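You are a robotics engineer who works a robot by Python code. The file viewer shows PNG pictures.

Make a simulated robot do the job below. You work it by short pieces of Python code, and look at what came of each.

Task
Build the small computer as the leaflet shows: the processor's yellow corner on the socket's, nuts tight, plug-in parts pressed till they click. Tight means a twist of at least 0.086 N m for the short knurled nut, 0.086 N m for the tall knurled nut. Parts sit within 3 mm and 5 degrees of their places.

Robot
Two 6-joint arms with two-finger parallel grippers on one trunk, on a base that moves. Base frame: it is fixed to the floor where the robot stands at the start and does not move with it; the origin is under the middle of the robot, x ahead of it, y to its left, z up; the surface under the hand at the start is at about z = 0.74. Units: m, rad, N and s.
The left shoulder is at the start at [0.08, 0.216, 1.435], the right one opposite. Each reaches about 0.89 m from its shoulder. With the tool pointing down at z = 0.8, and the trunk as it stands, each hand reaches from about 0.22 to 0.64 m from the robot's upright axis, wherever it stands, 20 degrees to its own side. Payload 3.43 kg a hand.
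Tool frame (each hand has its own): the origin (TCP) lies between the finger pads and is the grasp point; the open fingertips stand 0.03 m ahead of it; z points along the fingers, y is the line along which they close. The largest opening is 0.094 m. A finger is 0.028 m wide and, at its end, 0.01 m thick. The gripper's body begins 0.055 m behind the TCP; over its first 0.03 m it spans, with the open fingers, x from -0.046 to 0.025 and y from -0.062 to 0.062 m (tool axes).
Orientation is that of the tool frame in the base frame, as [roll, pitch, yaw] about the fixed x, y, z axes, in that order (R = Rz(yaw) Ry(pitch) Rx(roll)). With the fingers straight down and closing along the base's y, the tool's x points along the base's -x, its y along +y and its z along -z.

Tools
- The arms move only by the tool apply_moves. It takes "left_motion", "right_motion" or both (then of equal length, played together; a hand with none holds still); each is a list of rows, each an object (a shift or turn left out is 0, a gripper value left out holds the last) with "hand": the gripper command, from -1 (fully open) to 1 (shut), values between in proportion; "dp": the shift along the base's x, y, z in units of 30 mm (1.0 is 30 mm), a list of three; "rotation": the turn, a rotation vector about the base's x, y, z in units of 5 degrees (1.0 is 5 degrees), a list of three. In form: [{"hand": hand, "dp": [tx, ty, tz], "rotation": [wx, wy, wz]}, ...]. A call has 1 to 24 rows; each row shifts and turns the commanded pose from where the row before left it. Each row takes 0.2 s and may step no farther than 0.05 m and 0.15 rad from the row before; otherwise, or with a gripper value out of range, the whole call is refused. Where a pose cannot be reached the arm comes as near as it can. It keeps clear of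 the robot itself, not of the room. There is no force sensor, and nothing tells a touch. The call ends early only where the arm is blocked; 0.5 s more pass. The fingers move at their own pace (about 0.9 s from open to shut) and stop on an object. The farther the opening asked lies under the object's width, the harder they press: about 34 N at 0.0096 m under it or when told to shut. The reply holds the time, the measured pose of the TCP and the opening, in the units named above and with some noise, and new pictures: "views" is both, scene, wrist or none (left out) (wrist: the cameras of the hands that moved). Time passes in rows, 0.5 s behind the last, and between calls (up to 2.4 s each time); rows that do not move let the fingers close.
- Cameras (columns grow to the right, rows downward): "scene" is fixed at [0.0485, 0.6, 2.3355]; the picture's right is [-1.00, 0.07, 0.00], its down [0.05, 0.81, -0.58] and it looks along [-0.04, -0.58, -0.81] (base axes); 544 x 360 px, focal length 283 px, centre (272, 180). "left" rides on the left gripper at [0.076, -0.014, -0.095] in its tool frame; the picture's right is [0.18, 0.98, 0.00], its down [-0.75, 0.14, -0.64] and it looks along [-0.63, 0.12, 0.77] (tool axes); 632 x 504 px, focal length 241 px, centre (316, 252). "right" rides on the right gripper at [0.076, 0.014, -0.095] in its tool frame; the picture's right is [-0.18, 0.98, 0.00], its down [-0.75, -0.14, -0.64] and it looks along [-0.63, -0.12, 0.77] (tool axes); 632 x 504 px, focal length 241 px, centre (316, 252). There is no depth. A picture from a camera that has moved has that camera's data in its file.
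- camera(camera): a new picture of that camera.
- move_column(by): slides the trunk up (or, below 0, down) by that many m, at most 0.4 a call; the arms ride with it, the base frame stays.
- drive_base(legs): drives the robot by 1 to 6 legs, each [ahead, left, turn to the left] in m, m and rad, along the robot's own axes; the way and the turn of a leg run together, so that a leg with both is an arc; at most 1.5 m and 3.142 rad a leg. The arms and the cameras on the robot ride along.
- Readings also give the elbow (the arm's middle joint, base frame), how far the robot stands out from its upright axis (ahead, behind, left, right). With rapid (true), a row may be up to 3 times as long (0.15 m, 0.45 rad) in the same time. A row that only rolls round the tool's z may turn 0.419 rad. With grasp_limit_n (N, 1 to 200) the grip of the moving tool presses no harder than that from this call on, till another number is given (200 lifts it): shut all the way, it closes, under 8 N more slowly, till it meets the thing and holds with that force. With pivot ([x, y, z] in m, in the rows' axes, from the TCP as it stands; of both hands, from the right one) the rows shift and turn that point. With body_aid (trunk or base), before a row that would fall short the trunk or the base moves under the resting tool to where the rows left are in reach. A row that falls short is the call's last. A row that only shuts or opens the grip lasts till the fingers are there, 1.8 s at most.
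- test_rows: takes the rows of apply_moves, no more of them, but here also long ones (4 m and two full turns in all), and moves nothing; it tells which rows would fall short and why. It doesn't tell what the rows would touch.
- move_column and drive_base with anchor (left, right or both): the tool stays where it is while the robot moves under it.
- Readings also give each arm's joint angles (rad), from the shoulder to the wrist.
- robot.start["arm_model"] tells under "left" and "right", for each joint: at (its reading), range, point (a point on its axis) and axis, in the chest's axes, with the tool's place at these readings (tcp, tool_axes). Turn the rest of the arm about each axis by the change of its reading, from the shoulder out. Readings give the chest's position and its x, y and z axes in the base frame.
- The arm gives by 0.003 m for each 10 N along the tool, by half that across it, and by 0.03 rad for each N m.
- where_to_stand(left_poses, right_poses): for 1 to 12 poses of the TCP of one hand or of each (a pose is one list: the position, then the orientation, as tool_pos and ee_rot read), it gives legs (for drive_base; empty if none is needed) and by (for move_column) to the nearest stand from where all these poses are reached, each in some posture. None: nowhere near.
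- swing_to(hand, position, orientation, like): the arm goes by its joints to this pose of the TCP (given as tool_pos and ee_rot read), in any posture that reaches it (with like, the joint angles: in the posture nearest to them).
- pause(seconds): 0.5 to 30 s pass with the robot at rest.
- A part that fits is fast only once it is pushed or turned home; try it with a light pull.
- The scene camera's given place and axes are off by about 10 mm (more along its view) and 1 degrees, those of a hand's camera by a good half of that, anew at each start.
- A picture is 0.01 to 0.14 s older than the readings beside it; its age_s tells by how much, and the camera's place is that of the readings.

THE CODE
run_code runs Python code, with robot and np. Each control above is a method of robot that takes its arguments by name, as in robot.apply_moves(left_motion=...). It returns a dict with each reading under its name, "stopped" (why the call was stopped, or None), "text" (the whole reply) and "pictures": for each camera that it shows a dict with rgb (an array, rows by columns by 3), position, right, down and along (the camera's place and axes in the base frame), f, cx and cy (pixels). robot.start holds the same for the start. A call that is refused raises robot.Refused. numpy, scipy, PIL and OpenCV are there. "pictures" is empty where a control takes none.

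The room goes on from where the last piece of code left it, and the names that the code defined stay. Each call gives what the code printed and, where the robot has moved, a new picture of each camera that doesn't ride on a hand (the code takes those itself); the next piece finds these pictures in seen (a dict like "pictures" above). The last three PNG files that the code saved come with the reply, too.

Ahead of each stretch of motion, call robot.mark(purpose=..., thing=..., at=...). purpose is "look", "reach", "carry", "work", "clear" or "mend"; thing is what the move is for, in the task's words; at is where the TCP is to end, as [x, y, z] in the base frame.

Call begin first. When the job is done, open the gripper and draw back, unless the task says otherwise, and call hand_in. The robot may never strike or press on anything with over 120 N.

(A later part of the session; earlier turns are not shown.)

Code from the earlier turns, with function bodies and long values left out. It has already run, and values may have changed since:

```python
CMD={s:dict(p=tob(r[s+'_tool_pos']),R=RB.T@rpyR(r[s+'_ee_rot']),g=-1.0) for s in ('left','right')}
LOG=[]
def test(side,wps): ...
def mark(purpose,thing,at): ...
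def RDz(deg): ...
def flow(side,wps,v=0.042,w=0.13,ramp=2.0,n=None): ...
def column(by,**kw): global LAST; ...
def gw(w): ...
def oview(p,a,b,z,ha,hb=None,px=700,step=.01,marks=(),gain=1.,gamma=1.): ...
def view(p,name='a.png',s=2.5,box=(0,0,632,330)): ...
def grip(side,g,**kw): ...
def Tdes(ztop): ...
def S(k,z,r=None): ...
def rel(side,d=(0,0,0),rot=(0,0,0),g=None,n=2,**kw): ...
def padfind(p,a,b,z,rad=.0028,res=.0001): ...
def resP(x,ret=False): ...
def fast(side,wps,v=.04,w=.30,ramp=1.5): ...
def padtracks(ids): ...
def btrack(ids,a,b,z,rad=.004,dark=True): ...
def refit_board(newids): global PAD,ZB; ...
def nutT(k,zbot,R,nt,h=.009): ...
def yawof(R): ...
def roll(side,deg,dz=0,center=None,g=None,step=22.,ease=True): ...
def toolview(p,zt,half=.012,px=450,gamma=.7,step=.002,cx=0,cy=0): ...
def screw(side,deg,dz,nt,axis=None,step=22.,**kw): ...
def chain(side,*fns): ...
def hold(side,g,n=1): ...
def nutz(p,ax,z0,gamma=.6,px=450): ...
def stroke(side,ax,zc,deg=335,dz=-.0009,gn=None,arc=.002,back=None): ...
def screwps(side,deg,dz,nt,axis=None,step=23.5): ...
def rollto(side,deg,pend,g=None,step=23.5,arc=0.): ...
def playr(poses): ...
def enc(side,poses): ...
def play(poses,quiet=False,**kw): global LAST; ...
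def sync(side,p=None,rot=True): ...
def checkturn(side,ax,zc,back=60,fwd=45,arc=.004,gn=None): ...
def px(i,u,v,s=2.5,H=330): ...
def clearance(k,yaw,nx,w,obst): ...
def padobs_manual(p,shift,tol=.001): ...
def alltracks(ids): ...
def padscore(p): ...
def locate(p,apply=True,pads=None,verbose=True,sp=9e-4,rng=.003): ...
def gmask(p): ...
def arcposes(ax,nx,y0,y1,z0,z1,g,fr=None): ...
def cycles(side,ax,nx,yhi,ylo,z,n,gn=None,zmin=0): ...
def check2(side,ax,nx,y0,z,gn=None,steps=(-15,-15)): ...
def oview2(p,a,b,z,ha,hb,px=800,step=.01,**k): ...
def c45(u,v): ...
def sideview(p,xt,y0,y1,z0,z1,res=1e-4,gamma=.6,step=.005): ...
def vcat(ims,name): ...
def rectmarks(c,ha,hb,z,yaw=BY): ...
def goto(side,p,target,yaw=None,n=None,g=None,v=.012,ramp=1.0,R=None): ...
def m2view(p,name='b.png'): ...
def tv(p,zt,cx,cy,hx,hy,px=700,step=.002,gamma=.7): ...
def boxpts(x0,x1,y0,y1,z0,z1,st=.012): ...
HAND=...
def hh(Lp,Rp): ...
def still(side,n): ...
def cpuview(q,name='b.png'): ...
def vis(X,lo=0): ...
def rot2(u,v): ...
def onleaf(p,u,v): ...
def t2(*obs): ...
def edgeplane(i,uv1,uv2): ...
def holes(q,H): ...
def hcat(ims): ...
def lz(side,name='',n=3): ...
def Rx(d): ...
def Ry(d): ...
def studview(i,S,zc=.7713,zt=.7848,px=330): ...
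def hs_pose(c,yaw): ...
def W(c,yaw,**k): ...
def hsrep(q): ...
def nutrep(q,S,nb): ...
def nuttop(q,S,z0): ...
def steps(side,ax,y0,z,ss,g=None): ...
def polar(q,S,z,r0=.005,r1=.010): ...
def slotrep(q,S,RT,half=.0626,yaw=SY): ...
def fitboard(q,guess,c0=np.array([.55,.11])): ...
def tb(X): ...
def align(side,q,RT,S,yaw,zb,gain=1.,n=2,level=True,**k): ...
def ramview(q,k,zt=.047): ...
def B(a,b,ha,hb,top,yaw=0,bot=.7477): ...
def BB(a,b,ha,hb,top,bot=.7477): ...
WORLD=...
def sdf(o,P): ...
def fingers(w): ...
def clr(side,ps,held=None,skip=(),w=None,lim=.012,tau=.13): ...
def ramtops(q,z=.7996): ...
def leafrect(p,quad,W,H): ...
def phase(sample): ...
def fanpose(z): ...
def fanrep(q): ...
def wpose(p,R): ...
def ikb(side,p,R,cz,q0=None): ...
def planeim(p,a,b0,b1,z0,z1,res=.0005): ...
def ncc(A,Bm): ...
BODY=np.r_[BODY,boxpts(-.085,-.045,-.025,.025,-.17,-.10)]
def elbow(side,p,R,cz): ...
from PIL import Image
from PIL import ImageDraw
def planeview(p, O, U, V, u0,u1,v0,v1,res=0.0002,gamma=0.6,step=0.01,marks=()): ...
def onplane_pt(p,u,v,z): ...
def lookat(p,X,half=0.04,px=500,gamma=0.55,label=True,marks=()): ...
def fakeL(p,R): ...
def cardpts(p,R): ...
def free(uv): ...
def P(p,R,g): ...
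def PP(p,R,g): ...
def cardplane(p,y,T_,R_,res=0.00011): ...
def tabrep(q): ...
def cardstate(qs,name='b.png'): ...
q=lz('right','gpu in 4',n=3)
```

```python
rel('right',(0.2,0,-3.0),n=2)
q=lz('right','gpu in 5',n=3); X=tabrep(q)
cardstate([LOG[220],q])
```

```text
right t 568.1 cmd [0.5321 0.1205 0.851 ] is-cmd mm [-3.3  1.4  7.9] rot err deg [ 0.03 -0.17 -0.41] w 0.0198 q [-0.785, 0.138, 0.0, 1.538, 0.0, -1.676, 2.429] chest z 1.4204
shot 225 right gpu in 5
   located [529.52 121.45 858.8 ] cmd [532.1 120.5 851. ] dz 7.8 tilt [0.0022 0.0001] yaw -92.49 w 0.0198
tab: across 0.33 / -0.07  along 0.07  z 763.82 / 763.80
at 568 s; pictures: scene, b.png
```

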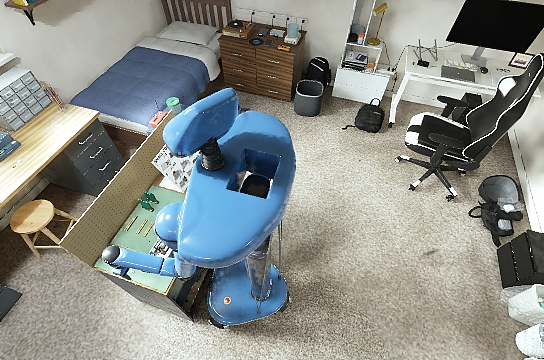

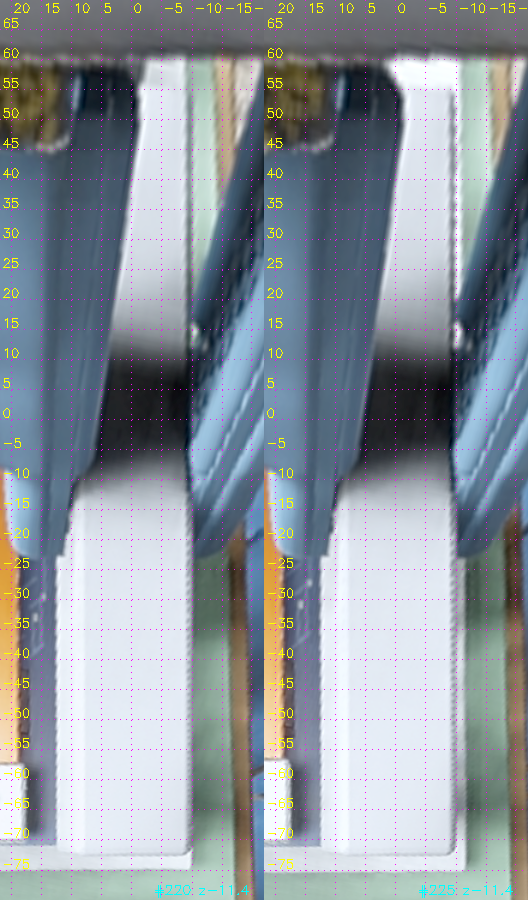

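```python
rel('right',(-1.3,0,10.6),rot=(0.05,-0.08,0),n=3)
q=lz('right','gpu pull',n=4); X=tabrep(q)
cardstate([LOG[220],q])
```

```text
right t 568.9 cmd [0.5308 0.1206 0.8615] is-cmd mm [-1.8  0.2 -2.4] rot err deg [-0.01 -0.21 -0.42] w 0.0198 q [-0.789, 0.131, 0.0, 1.552, -0.003, -1.679, 2.433] chest z 1.4199
shot 226 right gpu pull
   located [529.34 121.47 858.8 ] cmd [530.8 120.6 861.5] dz -2.7 tilt [ 0.0042 -0.0001] yaw -92.50 w 0.0198
tab: across 0.35 / -0.06  along 0.07  z 763.82 / 763.81
at 569 s; pictures: scene, b.png
```

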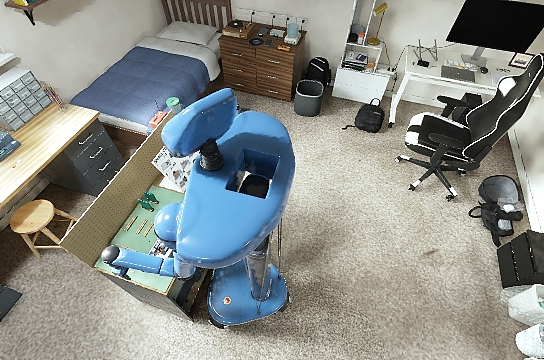

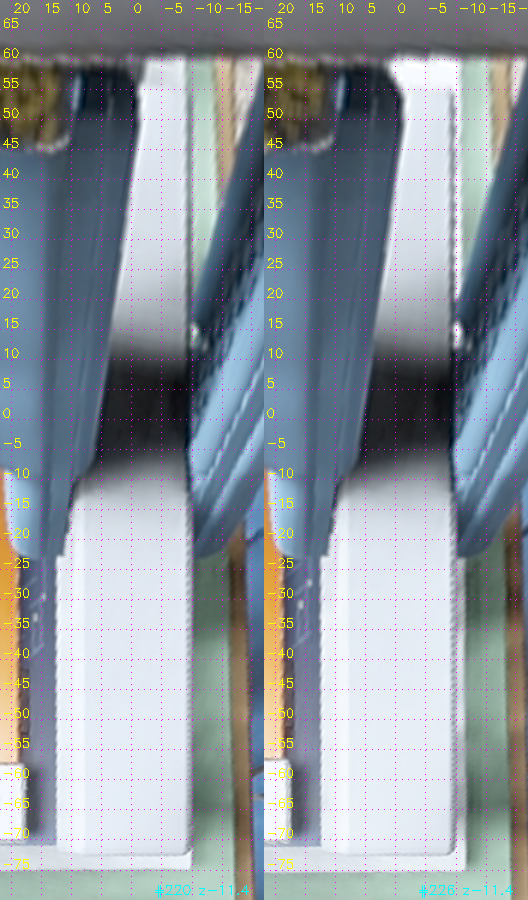

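```python
WORLD['gpu']=B(0.5298,0.130,0.010,0.064,0.8476,-2.25)
print(WORLD['gpu'])
print('holders old',vis(np.array([0.589,-0.013,0.765]),0)[:16])
print('holders new',vis(np.array([0.5917,-0.0147,0.765]),179)[:12])
print('drive1',vis(np.array([0.854,-0.0895,0.80]),0)[:16])
print('drive2',vis(np.array([0.854,-0.1495,0.80]),0)[:16])
```

```text
{'c': array([0.5298, 0.13  , 0.7976]), 'h': array([0.01  , 0.064 , 0.0499]), 'R': array([[ 0.9992,  0.0393,  0.    ],
       [-0.0393,  0.9992, -0.    ],
       [-0.    ,  0.    ,  1.    ]])}
holders old [(75, 'r', 139), (70, 'r', 148), (69, 'r', 156), (57, 'r', 160), (76, 'r', 164), (56, 'r', 168), (77, 'r', 172), (78, 'r', 180), (74, 'r', 186), (186, 'r', 188)]
holders new [(186, 'r', 190), (187, 'r', 190), (196, 'r', 192), (197, 'r', 192), (200, 'r', 192), (185, 'r', 193), (198, 'r', 193), (183, 'r', 194), (184, 'r', 194), (195, 'r', 194)]
drive1 [(92, 'r', 84), (82, 'r', 160), (87, 'r', 160), (85, 'r', 162), (94, 'r', 173), (210, 'r', 256), (80, 'r', 259), (209, 'r', 264), (216, 'r', 270), (145, 'r', 356)]
drive2 [(127, 'r', 81), (128, 'r', 81), (68, 'r', 86), (126, 'r', 112), (67, 'r', 123), (125, 'r', 177), (74, 'r', 313), (6, 'r', 363), (156, 'r', 393), (145, 'r', 398)]
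at 569 s; pictures: none, as the robot has not moved
```

```python
def vw(i,s=1.2,box=(0,0,632,340)):
    p=LOG[i]; I=Image.fromarray(np.clip(np.asarray(p['rgb']),0,255).astype(np.uint8)).crop(box).rotate(180); I=I.resize((int(I.width*s),int(I.height*s)),Image.LANCZOS)
    ImageDraw.Draw(I).text((5,5),'#%d'%i,fill=(0,255,255)); return I
vcat([hcat([vw(82),vw(94)]),hcat([vw(80),vw(125)]),hcat([vw(67),vw(74)])],'a.png')
ims=[oview(LOG[i],0.589,-0.013,0.773,0.048,0.032,px=750,step=0.005,gamma=0.5) for i in (75,70,57)]
ims2=[oview(LOG[i],0.592,-0.015,0.773,0.048,0.032,px=750,step=0.005,gamma=0.5) for i in (186,200,195)]
vcat([hcat(ims),hcat(ims2)],'b.png')
for i in (75,70,57,186,200,195): print(i,np.round(LOG[i]['position']*1000,1))
```

```text
75 [593.5  46.1 891.1]
70 [593.7  58.6 895.1]
57 [502.  -51.6 894.6]
186 [504.7  76.  907.7]
200 [511.6  62.  922.5]
195 [511.9  62.4 924.4]
at 569 s; pictures: a.png, b.png
```

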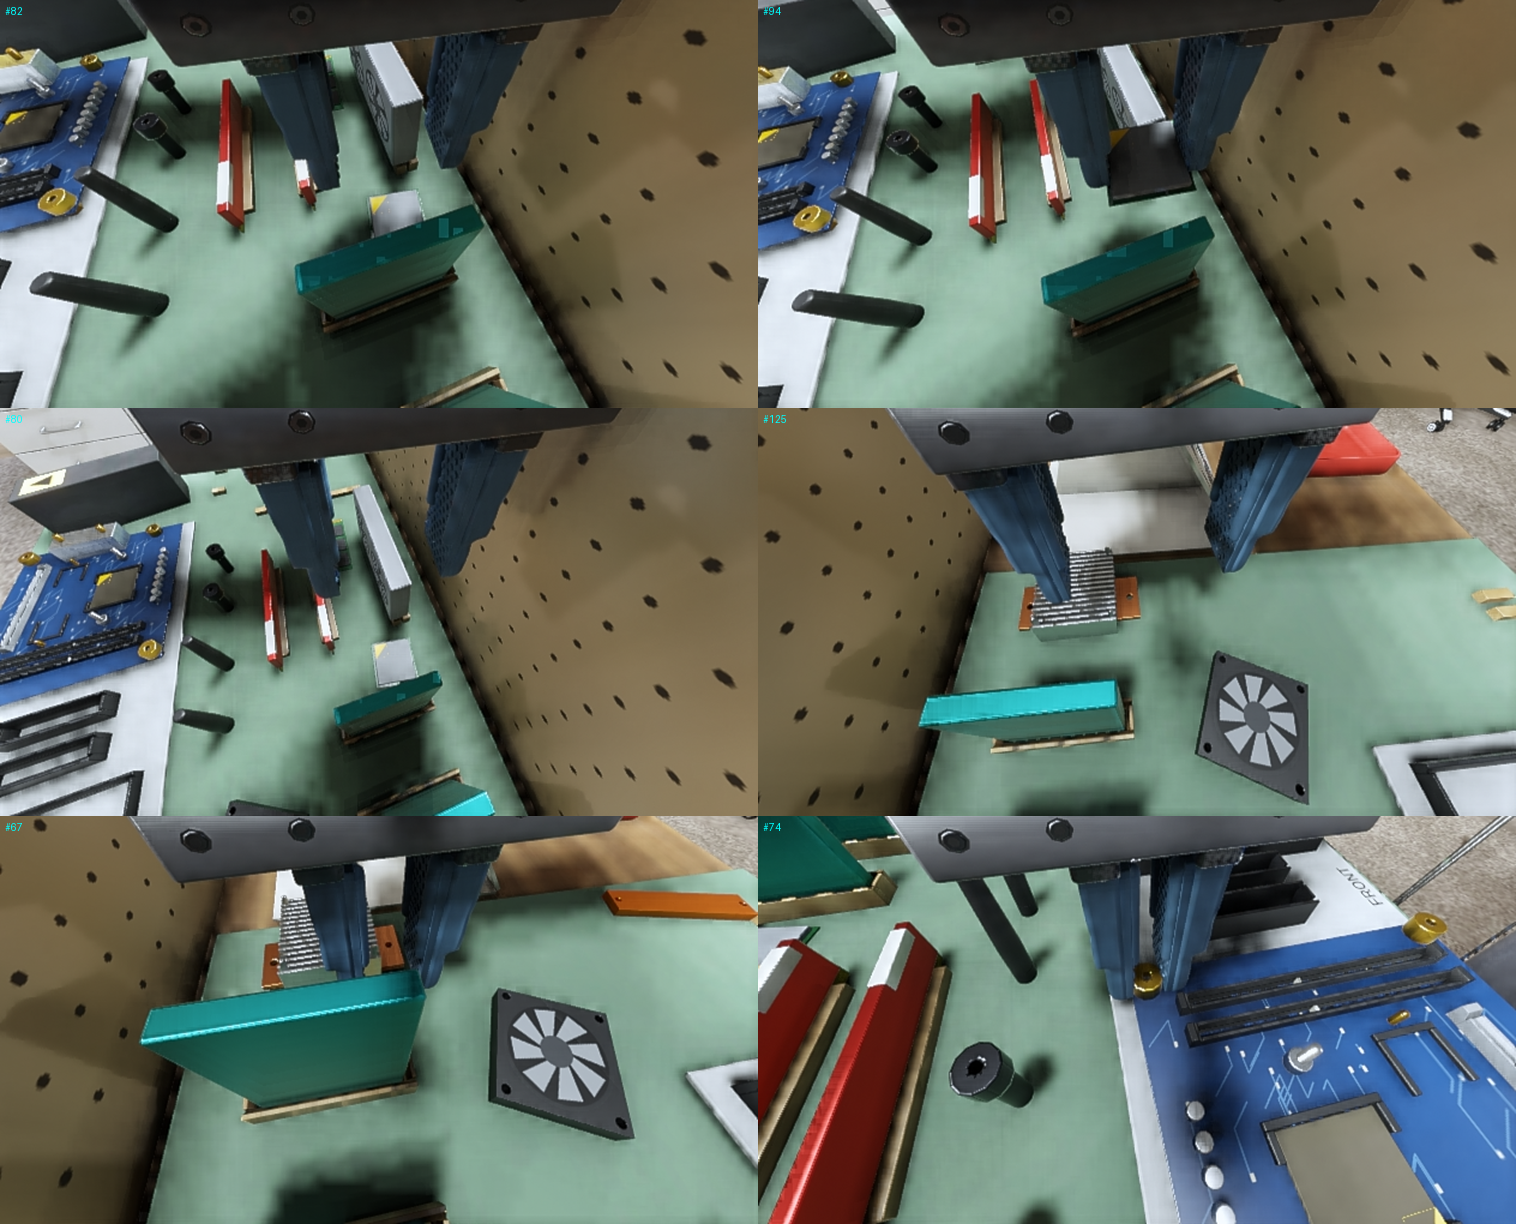

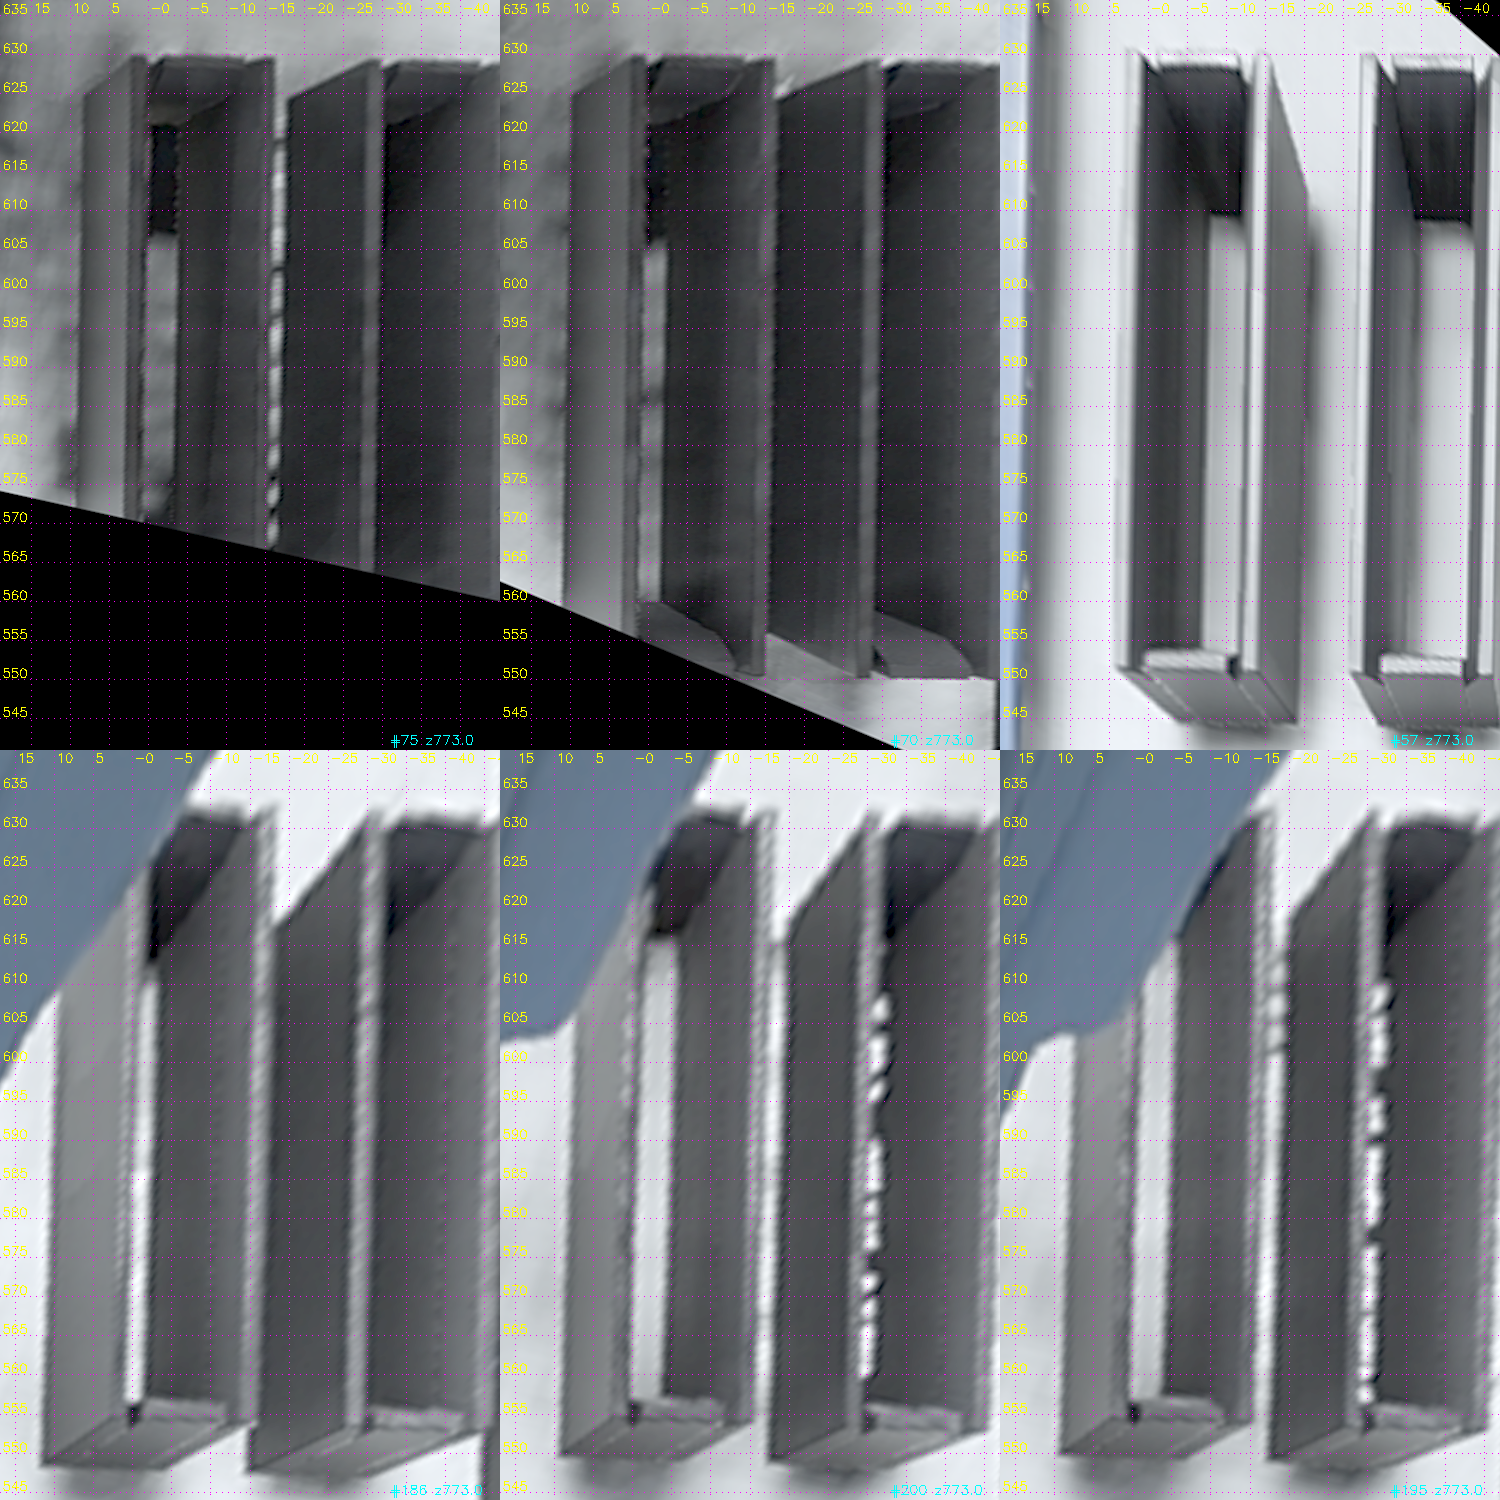

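```python
ims=[oview(LOG[i],0.854,-0.0895,0.845,0.042,0.012,px=800,step=0.005,gamma=0.7) for i in (82,92,94,87)]+[oview(LOG[i],0.854,-0.1495,0.845,0.042,0.012,px=800,step=0.005,gamma=0.7) for i in (67,125,126)]
vcat([hcat(ims)],'a.png')
for cz in (1.34,1.36,1.38,1.40):
    for p in ([0.854,-0.0895,0.856],[0.592,-0.0075,0.90],[0.592,-0.0375,0.895]):
        r=ikb('right',np.array(p),RDz(0),cz); print(cz,p,r)
```

```text
1.34 [0.854, -0.0895, 0.856] (array([-0.1105,  0.8399,  0.    ,  0.6438,  0.0001, -1.4831,  0.1409]), np.float64(8.003367203427276e-10))
1.34 [0.592, -0.0075, 0.9] (array([-0.4274,  0.1031,  0.    ,  1.9384, -0.0001, -2.0071,  0.4578]), np.float64(0.014824853637748027))
1.34 [0.592, -0.0375, 0.895] (array([-0.3538,  0.0682,  0.    ,  1.9693, -0.0001, -2.0071,  0.3843]), np.float64(0.012911872695651585))
1.36 [0.854, -0.0895, 0.856] (array([-0.1105,  0.8799,  0.    ,  0.5005,  0.0001, -1.3798,  0.1409]), np.float64(4.052305099809126e-09))
1.36 [0.592, -0.0075, 0.9] (array([-0.4273,  0.1063,  0.    ,  1.9026, -0.0001, -2.0071,  0.4578]), np.float64(0.00047481506497079433))
1.36 [0.592, -0.0375, 0.895] (array([-0.3538,  0.0703,  0.    ,  1.9313, -0.0001, -2.001 ,  0.3843]), np.float64(1.7287614463655043e-11))
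1.38 [0.854, -0.0895, 0.856] (array([-0.1105,  0.9853,  0.    ,  0.218 ,  0.0001, -1.1992,  0.1409]), np.float64(0.0019529045889703771))
1.38 [0.592, -0.0075, 0.9] (array([-0.4273,  0.0911,  0.    ,  1.8571, -0.0001, -1.9476,  0.4578]), np.float64(2.3741670240886418e-14))
1.38 [0.592, -0.0375, 0.895] (array([-0.3538,  0.0549,  0.    ,  1.8845, -0.0001, -1.9388,  0.3843]), np.float64(5.0194905059799897e-14))
1.4 [0.854, -0.0895, 0.856] (array([-0.1105,  0.9578,  0.    ,  0.2178,  0.0001, -1.1578,  0.1409]), np.float64(0.010156582958948479))
1.4 [0.592, -0.0075, 0.9] (array([-0.4273,  0.0786,  0.    ,  1.8081, -0.0001, -1.886 ,  0.4578]), np.float64(1.2387794576238106e-08))
1.4 [0.592, -0.0375, 0.895] (array([-0.3538,  0.0428,  0.    ,  1.8345, -0.0001, -1.8768,  0.3843]), np.float64(1.7771959614901886e-08))
at 569 s; pictures: a.png
```

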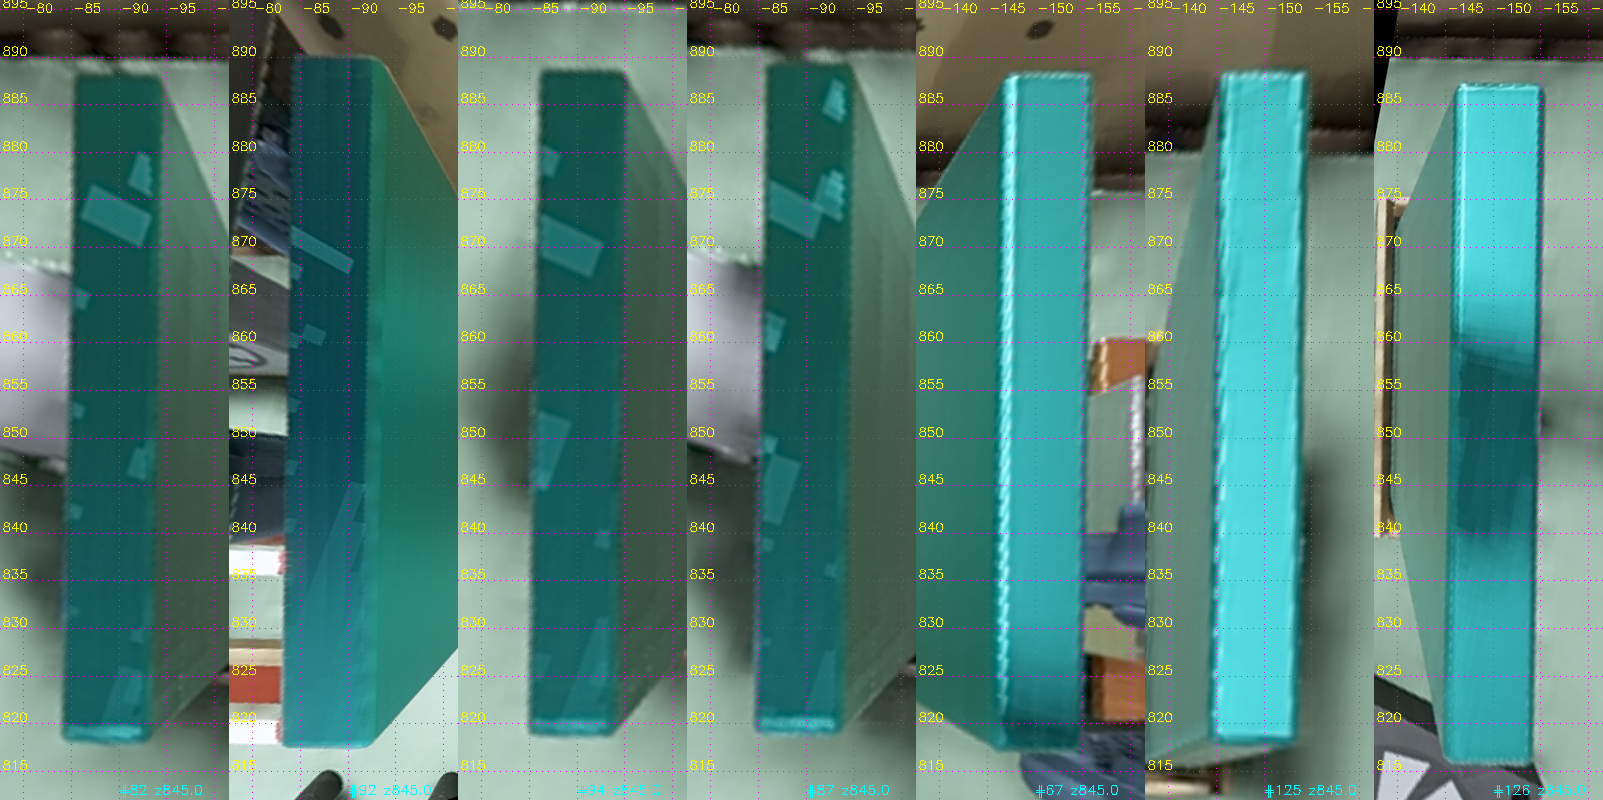

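```python
mark('clear','graphics card',[0.531,0.121,0.91])
rel('right',(0,0,-1.9),n=1)
grip('right',gw(0.031))
RD=RDz(-1.2)
wR=[dict(p=np.array([0.531,0.1205,0.905]),R=CMD['right']['R']),dict(p=np.array([0.56,0.10,0.935]),R=RDz(-82)),dict(p=np.array([0.70,0.0,0.96]),R=RDz(-40),g=gw(0.026)),dict(p=np.array([0.855,-0.0905,0.953]),R=RD,g=gw(0.024))]
print(test('right',wR))
pR=flow('right',wR,v=0.04)
clr('right',pR,lim=0.02)
print(hh(still('left',len(pR)),pR))
```

```text
right t 569.3 cmd [0.5308 0.1206 0.8597] is-cmd mm [-2.   0.2 -0.8] rot err deg [-0.02 -0.37 -0.4 ] w 0.0198 q [-0.791, 0.131, 0.0, 1.55, -0.005, -1.677, 2.435] chest z 1.4203
right t 570.3 cmd [0.5308 0.1206 0.8597] is-cmd mm [-2.7  0.5 -0.4] rot err deg [-0.1  -0.23 -0.3 ] w 0.0316 q [-0.789, 0.133, 0.0, 1.55, -0.003, -1.682, 2.431] chest z 1.4198
every row is in reach
None
clearance: {('gpu', 'finger'): (np.float64(4.0), 2), ('peg', 'body'): (np.float64(7.5), 16)} rows 16
[ 49.  49.  56.  68.  84. 101. 121. 142. 164. 188. 213. 240. 269. 301.
 321. 328.]
at 570 s; pictures: scene
```

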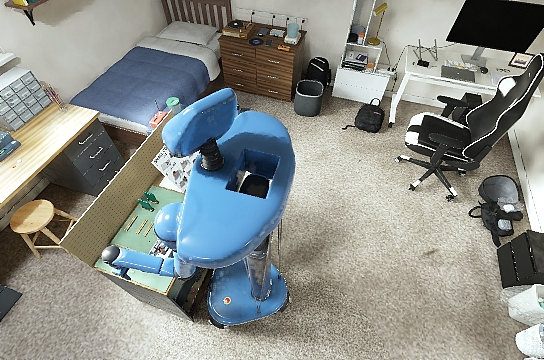

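```python
H=np.asarray(HAND)
print(H.shape)
for z0 in np.arange(0.03,-0.32,-0.02):
    m=(H[:,2]<=z0)&(H[:,2]>z0-0.02)
    if m.any(): print('%.0f'%(z0*1000),np.round(H[m,:2].min(0)*1000),np.round(H[m,:2].max(0)*1000))
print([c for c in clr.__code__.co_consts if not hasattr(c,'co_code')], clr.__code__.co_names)
Image.fromarray(seen['scene']['rgb']).crop((60,150,260,330)).resize((1200,1080),Image.LANCZOS).save('sc.png')
```

```text
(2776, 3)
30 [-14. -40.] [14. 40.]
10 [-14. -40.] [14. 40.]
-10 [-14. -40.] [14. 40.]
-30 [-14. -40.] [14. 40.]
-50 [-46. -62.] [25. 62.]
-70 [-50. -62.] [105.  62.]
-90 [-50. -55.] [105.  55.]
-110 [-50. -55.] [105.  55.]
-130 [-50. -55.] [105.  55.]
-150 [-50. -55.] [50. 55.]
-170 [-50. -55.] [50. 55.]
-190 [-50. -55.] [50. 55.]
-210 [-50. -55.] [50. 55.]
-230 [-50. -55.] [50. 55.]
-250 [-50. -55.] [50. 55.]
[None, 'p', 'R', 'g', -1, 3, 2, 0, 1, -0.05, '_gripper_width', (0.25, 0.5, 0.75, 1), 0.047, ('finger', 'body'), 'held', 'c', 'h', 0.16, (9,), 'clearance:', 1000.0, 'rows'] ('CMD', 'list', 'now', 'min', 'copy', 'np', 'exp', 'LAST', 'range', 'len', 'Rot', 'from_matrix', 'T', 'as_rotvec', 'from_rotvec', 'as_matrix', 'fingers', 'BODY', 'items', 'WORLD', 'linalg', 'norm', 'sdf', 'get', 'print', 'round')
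at 570 s; pictures: sc.png
```

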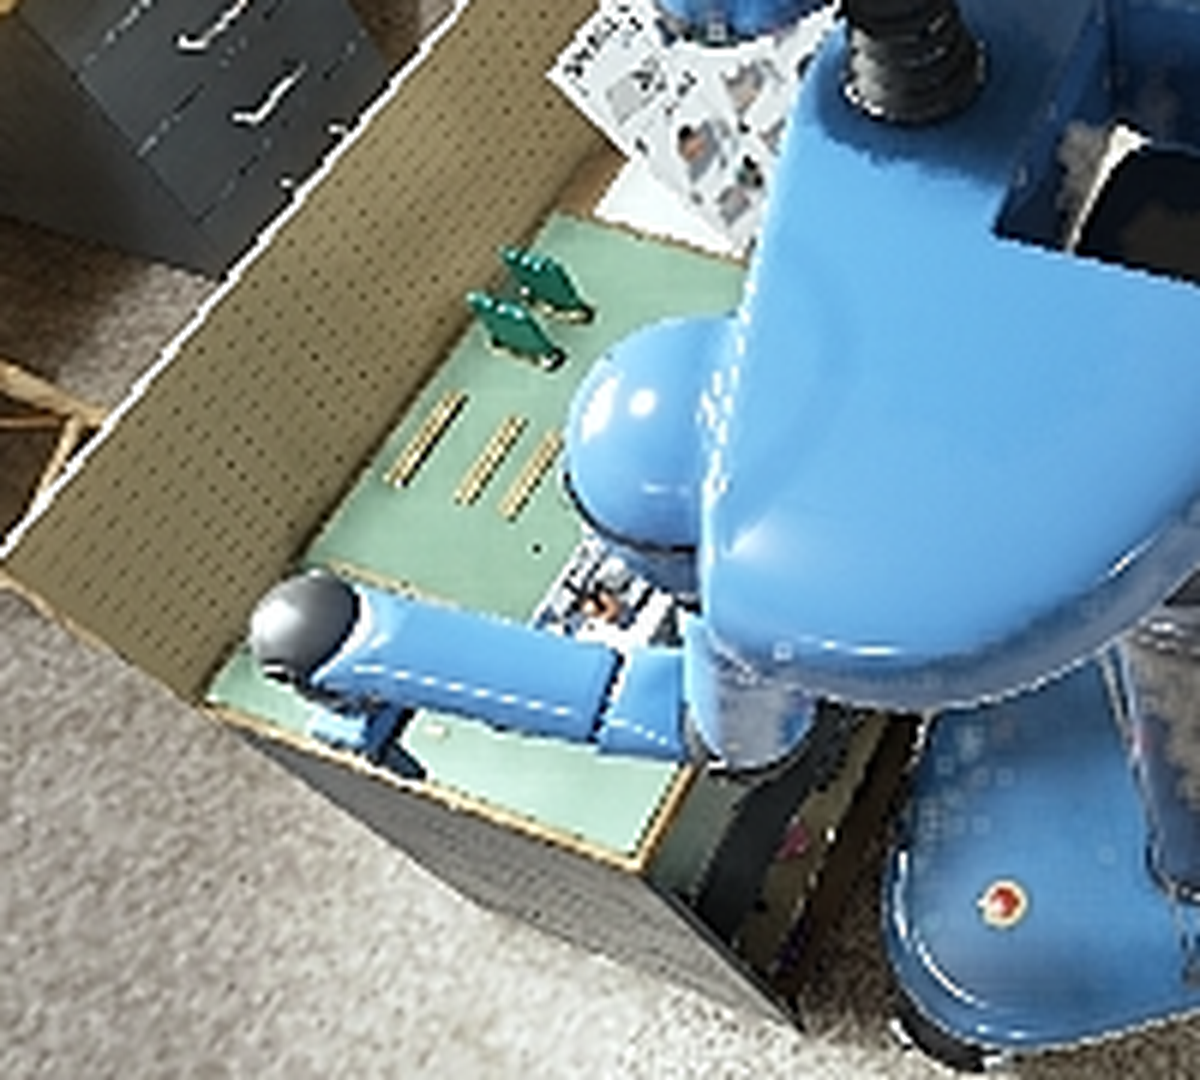

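```python
H=np.asarray(BODY)
for z0 in np.arange(-0.03,-0.32,-0.02):
    m=(H[:,2]<=z0)&(H[:,2]>z0-0.02)
    if m.any(): print('%.0f'%(z0*1000),np.round(H[m,:2].min(0)*1000),np.round(H[m,:2].max(0)*1000))
print(pR[-1][0], np.round(pR[-1][1],3))
print([ (p['id'],p['side'][0],np.round(p['T']*1000).tolist(),round(yawof(p['Rt']))) for p in LOG if 'T' in p and p['T'][0]>0.83])
```

```text
-50 [-46. -47.] [25. 47.]
-70 [-48. -48.] [100.  48.]
-90 [-85. -48.] [100.  48.]
-110 [-85. -48.] [100.  48.]
-130 [-85. -48.] [100.  48.]
-150 [-85. -48.] [48. 48.]
-170 [-85. -48.] [48. 48.]
-190 [-48. -48.] [48. 48.]
-210 [-48. -48.] [48. 48.]
-230 [-48. -48.] [48. 48.]
-250 [-48. -48.] [48. 48.]
[ 0.855  -0.0905  0.953 ] [[-1.     0.021  0.   ]
 [ 0.021  1.     0.   ]
 [ 0.     0.    -1.   ]]
[(11, 'l', [835.0, 312.0, 822.0], 1), (12, 'l', [836.0, 310.0, 794.0], 1), (79, 'l', [853.0, 112.0, 965.0], -93), (80, 'r', [866.0, -47.0, 966.0], 83), (81, 'l', [853.0, 112.0, 866.0], -93), (82, 'r', [866.0, -47.0, 866.0], 83), (83, 'l', [861.0, 104.0, 829.0], -93), (84, 'l', [861.0, 104.0, 829.0], -93), (85, 'r', [866.0, -45.0, 868.0], 83), (86, 'l', [855.0, 135.0, 835.0], -93), (87, 'r', [866.0, -45.0, 866.0], 83), (88, 'l', [858.0, 133.0, 785.0], -93), (89, 'l', [857.0, 133.0, 779.0], -93), (90, 'l', [857.0, 134.0, 779.0], -93), (91, 'l', [849.0, 134.0, 864.0], -93), (92, 'r', [874.0, -50.0, 787.0], 81), (93, 'l', [849.0, 134.0, 864.0], -93), (94, 'r', [874.0, -50.0, 879.0], 81), (126, 'r', [846.0, -215.0, 826.0], -89), (127, 'r', [845.0, -217.0, 796.0], -89), (128, 'r', [846.0, -217.0, 795.0], -89), (209, 'r', [882.0, 35.0, 879.0], -90), (210, 'r', [891.0, 33.0, 868.0], -90), (211, 'r', [892.0, 34.0, 836.0], -90), (212, 'r', [891.0, 34.0, 836.0], -90), (213, 'r', [891.0, 34.0, 836.0], -90), (214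, 'r', [891.0, 34.0, 843.0], -90), (215, 'r', [891.0, 33.0, 843.0], -90), (216, 'r', [877.0, 34.0, 892.0], -90)]
at 570 s; pictures: none, as the robot has not moved
```

```python
RD=Ry(-5)@RDz(-1.2)
wR=[dict(p=np.array([0.5315,0.1205,0.905]),R=CMD['right']['R']),dict(p=np.array([0.56,0.10,0.935]),R=RDz(-82)),dict(p=np.array([0.70,0.0,0.96]),R=Ry(-2.5)@RDz(-40),g=gw(0.026)),dict(p=np.array([0.851,-0.0905,0.953]),R=RD,g=gw(0.024))]
print(test('right',wR))
pR=flow('right',wR,v=0.04)
clr('right',pR,lim=0.025)
mark('reach','drive',[0.852,-0.0895,0.858])
play({'right':pR})
column(-0.056)
q=lz('right','over drive 1',n=4)
view(q,'a.png',s=2.2,box=(0,0,632,330))
vcat([hcat([oview(q,0.854,-0.0895,z,0.045,0.025,px=900,step=0.005,gamma=0.7) for z in (0.845,0.758)])],'b.png')
```

```text
every row is in reach
None
clearance: {('gpu', 'finger'): (np.float64(3.8), 2), ('peg', 'body'): (np.float64(20.1), 16)} rows 16
right t 574.6 cmd [ 0.8509 -0.0905  0.953 ] is-cmd mm [-3.   0.1 -2.3] rot err deg [ 0.14  0.3  -0.03] w 0.0233 q [-0.112, 0.717, 0.0, 0.92, -0.009, -1.555, 0.185] chest z 1.4198
left t 575.9 cmd [0.62   0.33   0.8881] is-cmd mm [-0.2  1.6  1.3] rot err deg [-0.28  0.03 -0.04] w 0.0542 q [0.164, 0.119, 0.0, 1.834, 0.005, -1.955, -0.159] chest z 1.3654
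right t 575.9 cmd [ 0.8509 -0.0905  0.897 ] is-cmd mm [-2.2  0.6 -0.4] rot err deg [ 0.15  0.3  -0.03] w 0.0233 q [-0.112, 0.717, 0.0, 0.92, -0.009, -1.555, 0.185] chest z 1.3654
shot 227 right over drive 1
locate: too few pads in view 0
   located [848.7  -89.97 896.5 ] cmd [850.9 -90.5 897. ] dz -0.5 tilt [0.0815 0.0023] yaw -0.03 w 0.0233
at 576 s; pictures: scene, a.png, b.png
```

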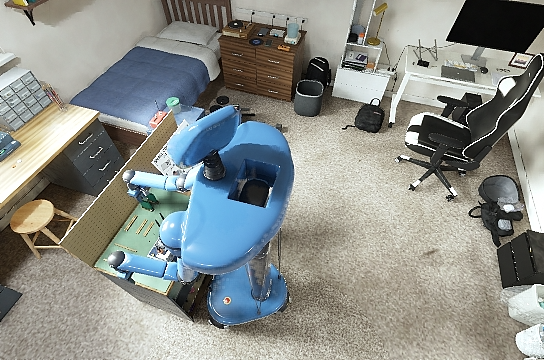

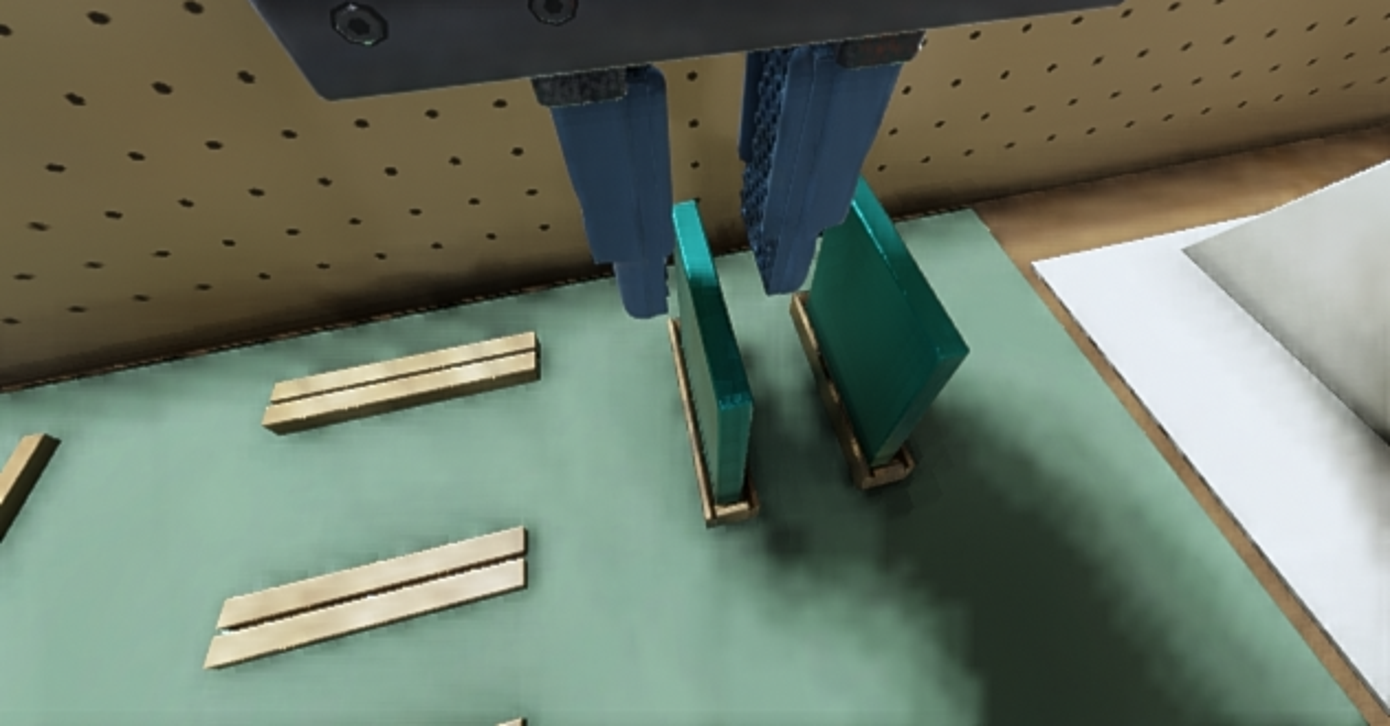

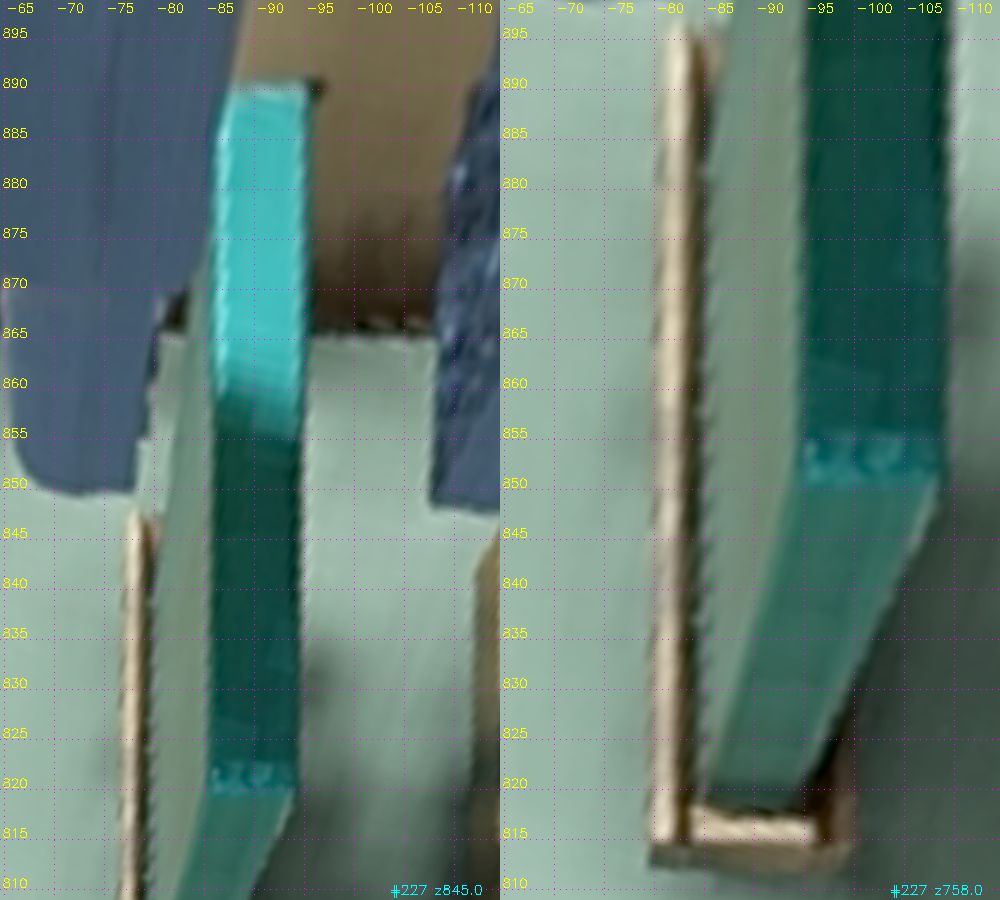

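```python
print(np.round(q['Rt'],4)); print(np.round(CMD['right']['R'],4)); print(np.round(RD,4)); print(yawof(RD), yawof(RDz(-1.2)))
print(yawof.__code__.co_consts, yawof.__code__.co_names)
# top corners from two views
def rayat(p,a,b,z):
    C=np.asarray(p['position']); r=np.array([a,b,z])/1000-C; return C,r/np.linalg.norm(r)
def tri2(obs):
    A=np.zeros((3,3)); B_=np.zeros(3)
    for C,r in obs:
        M=np.eye(3)-np.outer(r,r); A+=M; B_+=M@C
    X=np.linalg.solve(A,B_); return X*1000,[round(float(np.linalg.norm(np.cross(X-C,r)))*1000,2) for C,r in obs]
print(tri2([rayat(q,890.8,-91.2,845),rayat(LOG[82],888.5,-90.1,845),rayat(LOG[94],888.6,-90.7,845),rayat(LOG[92],890,-89.7,845)]))
print(tri2([rayat(q,819.8,-89.8,845),rayat(LOG[82],818.2,-88.7,845),rayat(LOG[94],818.8,-89.5,845),rayat(LOG[92],817.5,-88.0,845)]))
```

```text
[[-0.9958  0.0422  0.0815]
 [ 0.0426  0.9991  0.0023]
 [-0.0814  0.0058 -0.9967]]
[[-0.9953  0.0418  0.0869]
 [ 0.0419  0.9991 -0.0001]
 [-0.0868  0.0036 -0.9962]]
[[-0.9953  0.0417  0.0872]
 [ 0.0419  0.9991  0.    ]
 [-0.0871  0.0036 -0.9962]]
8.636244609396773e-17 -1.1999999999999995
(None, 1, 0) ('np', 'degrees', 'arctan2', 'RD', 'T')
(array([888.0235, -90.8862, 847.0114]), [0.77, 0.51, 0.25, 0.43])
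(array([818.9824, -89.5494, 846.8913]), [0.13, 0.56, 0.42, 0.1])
at 576 s; pictures: none, as the robot has not moved
```

```python
RD=np.diag([-1.,1.,-1.])
print(RDz(0), yawof(q['Rt']))
import types,dis
mine=['P','U','V','O','H','mask','dist','free','base','f','X','I','d','c','Rr','Rg','RG','Rt','Tt','res','out','Ls','pl','tgt','tcp','zt','hc','ims','ims2','uv','r','m','PP','T_','R_','SG','gL','wR','wL','pR','pL','ps','Lp','camL','yw','q','ql','qr','qg','k','v','n','p','i','z0','cz','vw','lookat','heldG','RTG','cands','lp','ly','rp','col','u','la','lb','ra','rb','rz','fr','hid','dd','o','bb','el','az','C','pts','im1','Path']
def globs(code):
    s={i.argval for i in dis.get_instructions(code) if i.opname in('LOAD_GLOBAL','LOAD_NAME')}
    for k in code.co_consts:
        if isinstance(k,types.CodeType): s|=globs(k)
    return s
for nm,fn in list(globals().items()):
    if isinstance(fn,types.FunctionType) and fn.__globals__ is globals():
        hit=globs(fn.__code__)&set(mine)
        if hit: print(nm,hit)
```

```text
[[-1.  0.  0.]
 [ 0.  1.  0.]
 [ 0.  0. -1.]] -2.447541358975983
leafpose {'base'}
mleaf {'base'}
onplane_pt {'O', 'V', 'U'}
fakeL {'pl', 'camL'}
free {'dist'}
tabrep {'SG', 'RTG'}
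cardstate {'zt'}
at 576 s; pictures: none, as the robot has not moved
```

```python
RDr=Ry(-5)@RDz(-1.15)
goto('right',q,np.array([0.8519,-0.0902,0.8598]),R=RDr,n=5)
q=lz('right','drive 1 pre-grip',n=3)
vcat([hcat([oview(q,0.854,-0.0895,z,0.045,0.025,px=900,step=0.005,gamma=0.7) for z in (0.847,0.758)])],'b.png')
```

```text
right t 577.3 cmd [ 0.8543 -0.0908  0.8604] is-cmd mm [-2.5  0.9 -0.1] rot err deg [ 0.04  0.11 -0.21] w 0.0233 q [-0.113, 0.745, 0.0, 0.752, -0.016, -1.407, 0.169] chest z 1.3654
shot 228 right drive 1 pre-grip
locate: too few pads in view 0
   located [851.53 -90.04 859.95] cmd [854.3 -90.8 860.4] dz -0.5 tilt [ 0.0904 -0.0018] yaw -1.35 w 0.0233
at 577 s; pictures: scene, b.png
```

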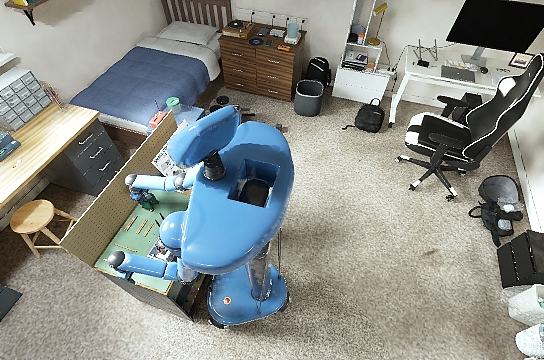

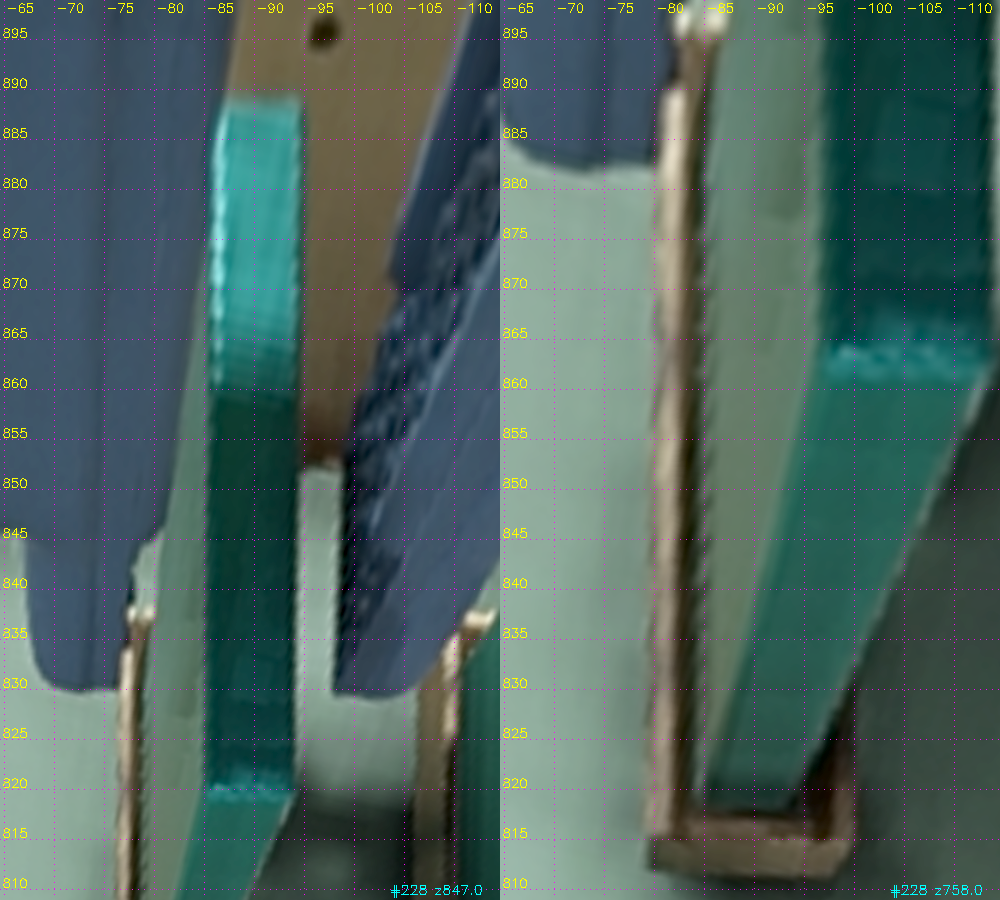

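```python
grip('right',1.0)
q=lz('right','drive 1 gripped',n=3); qd=q
vcat([hcat([oview(q,0.854,-0.0895,z,0.045,0.025,px=900,step=0.005,gamma=0.7) for z in (0.847,0.758)])],'b.png')
# holders in the new frame, from the pictures taken since the tray moved
ims=[oview(LOG[i],0.592,-0.022,0.773,0.046,0.03,px=800,step=0.005,gamma=0.5) for i in (209,210,216)]
vcat([hcat(ims)],'a.png')
```

```text
right t 578.8 cmd [ 0.8543 -0.0908  0.8604] is-cmd mm [-2.5  0.8  0.3] rot err deg [ 0.04  0.11 -0.21] w 0.0087 q [-0.113, 0.744, 0.0, 0.756, -0.016, -1.41, 0.169] chest z 1.3654
shot 229 right drive 1 gripped
locate: too few pads in view 0
   located [851.57 -90.18 860.39] cmd [854.3 -90.8 860.4] dz -0.0 tilt [ 0.0902 -0.0018] yaw -1.36 w 0.0087
at 579 s; pictures: scene, b.png, a.png
```

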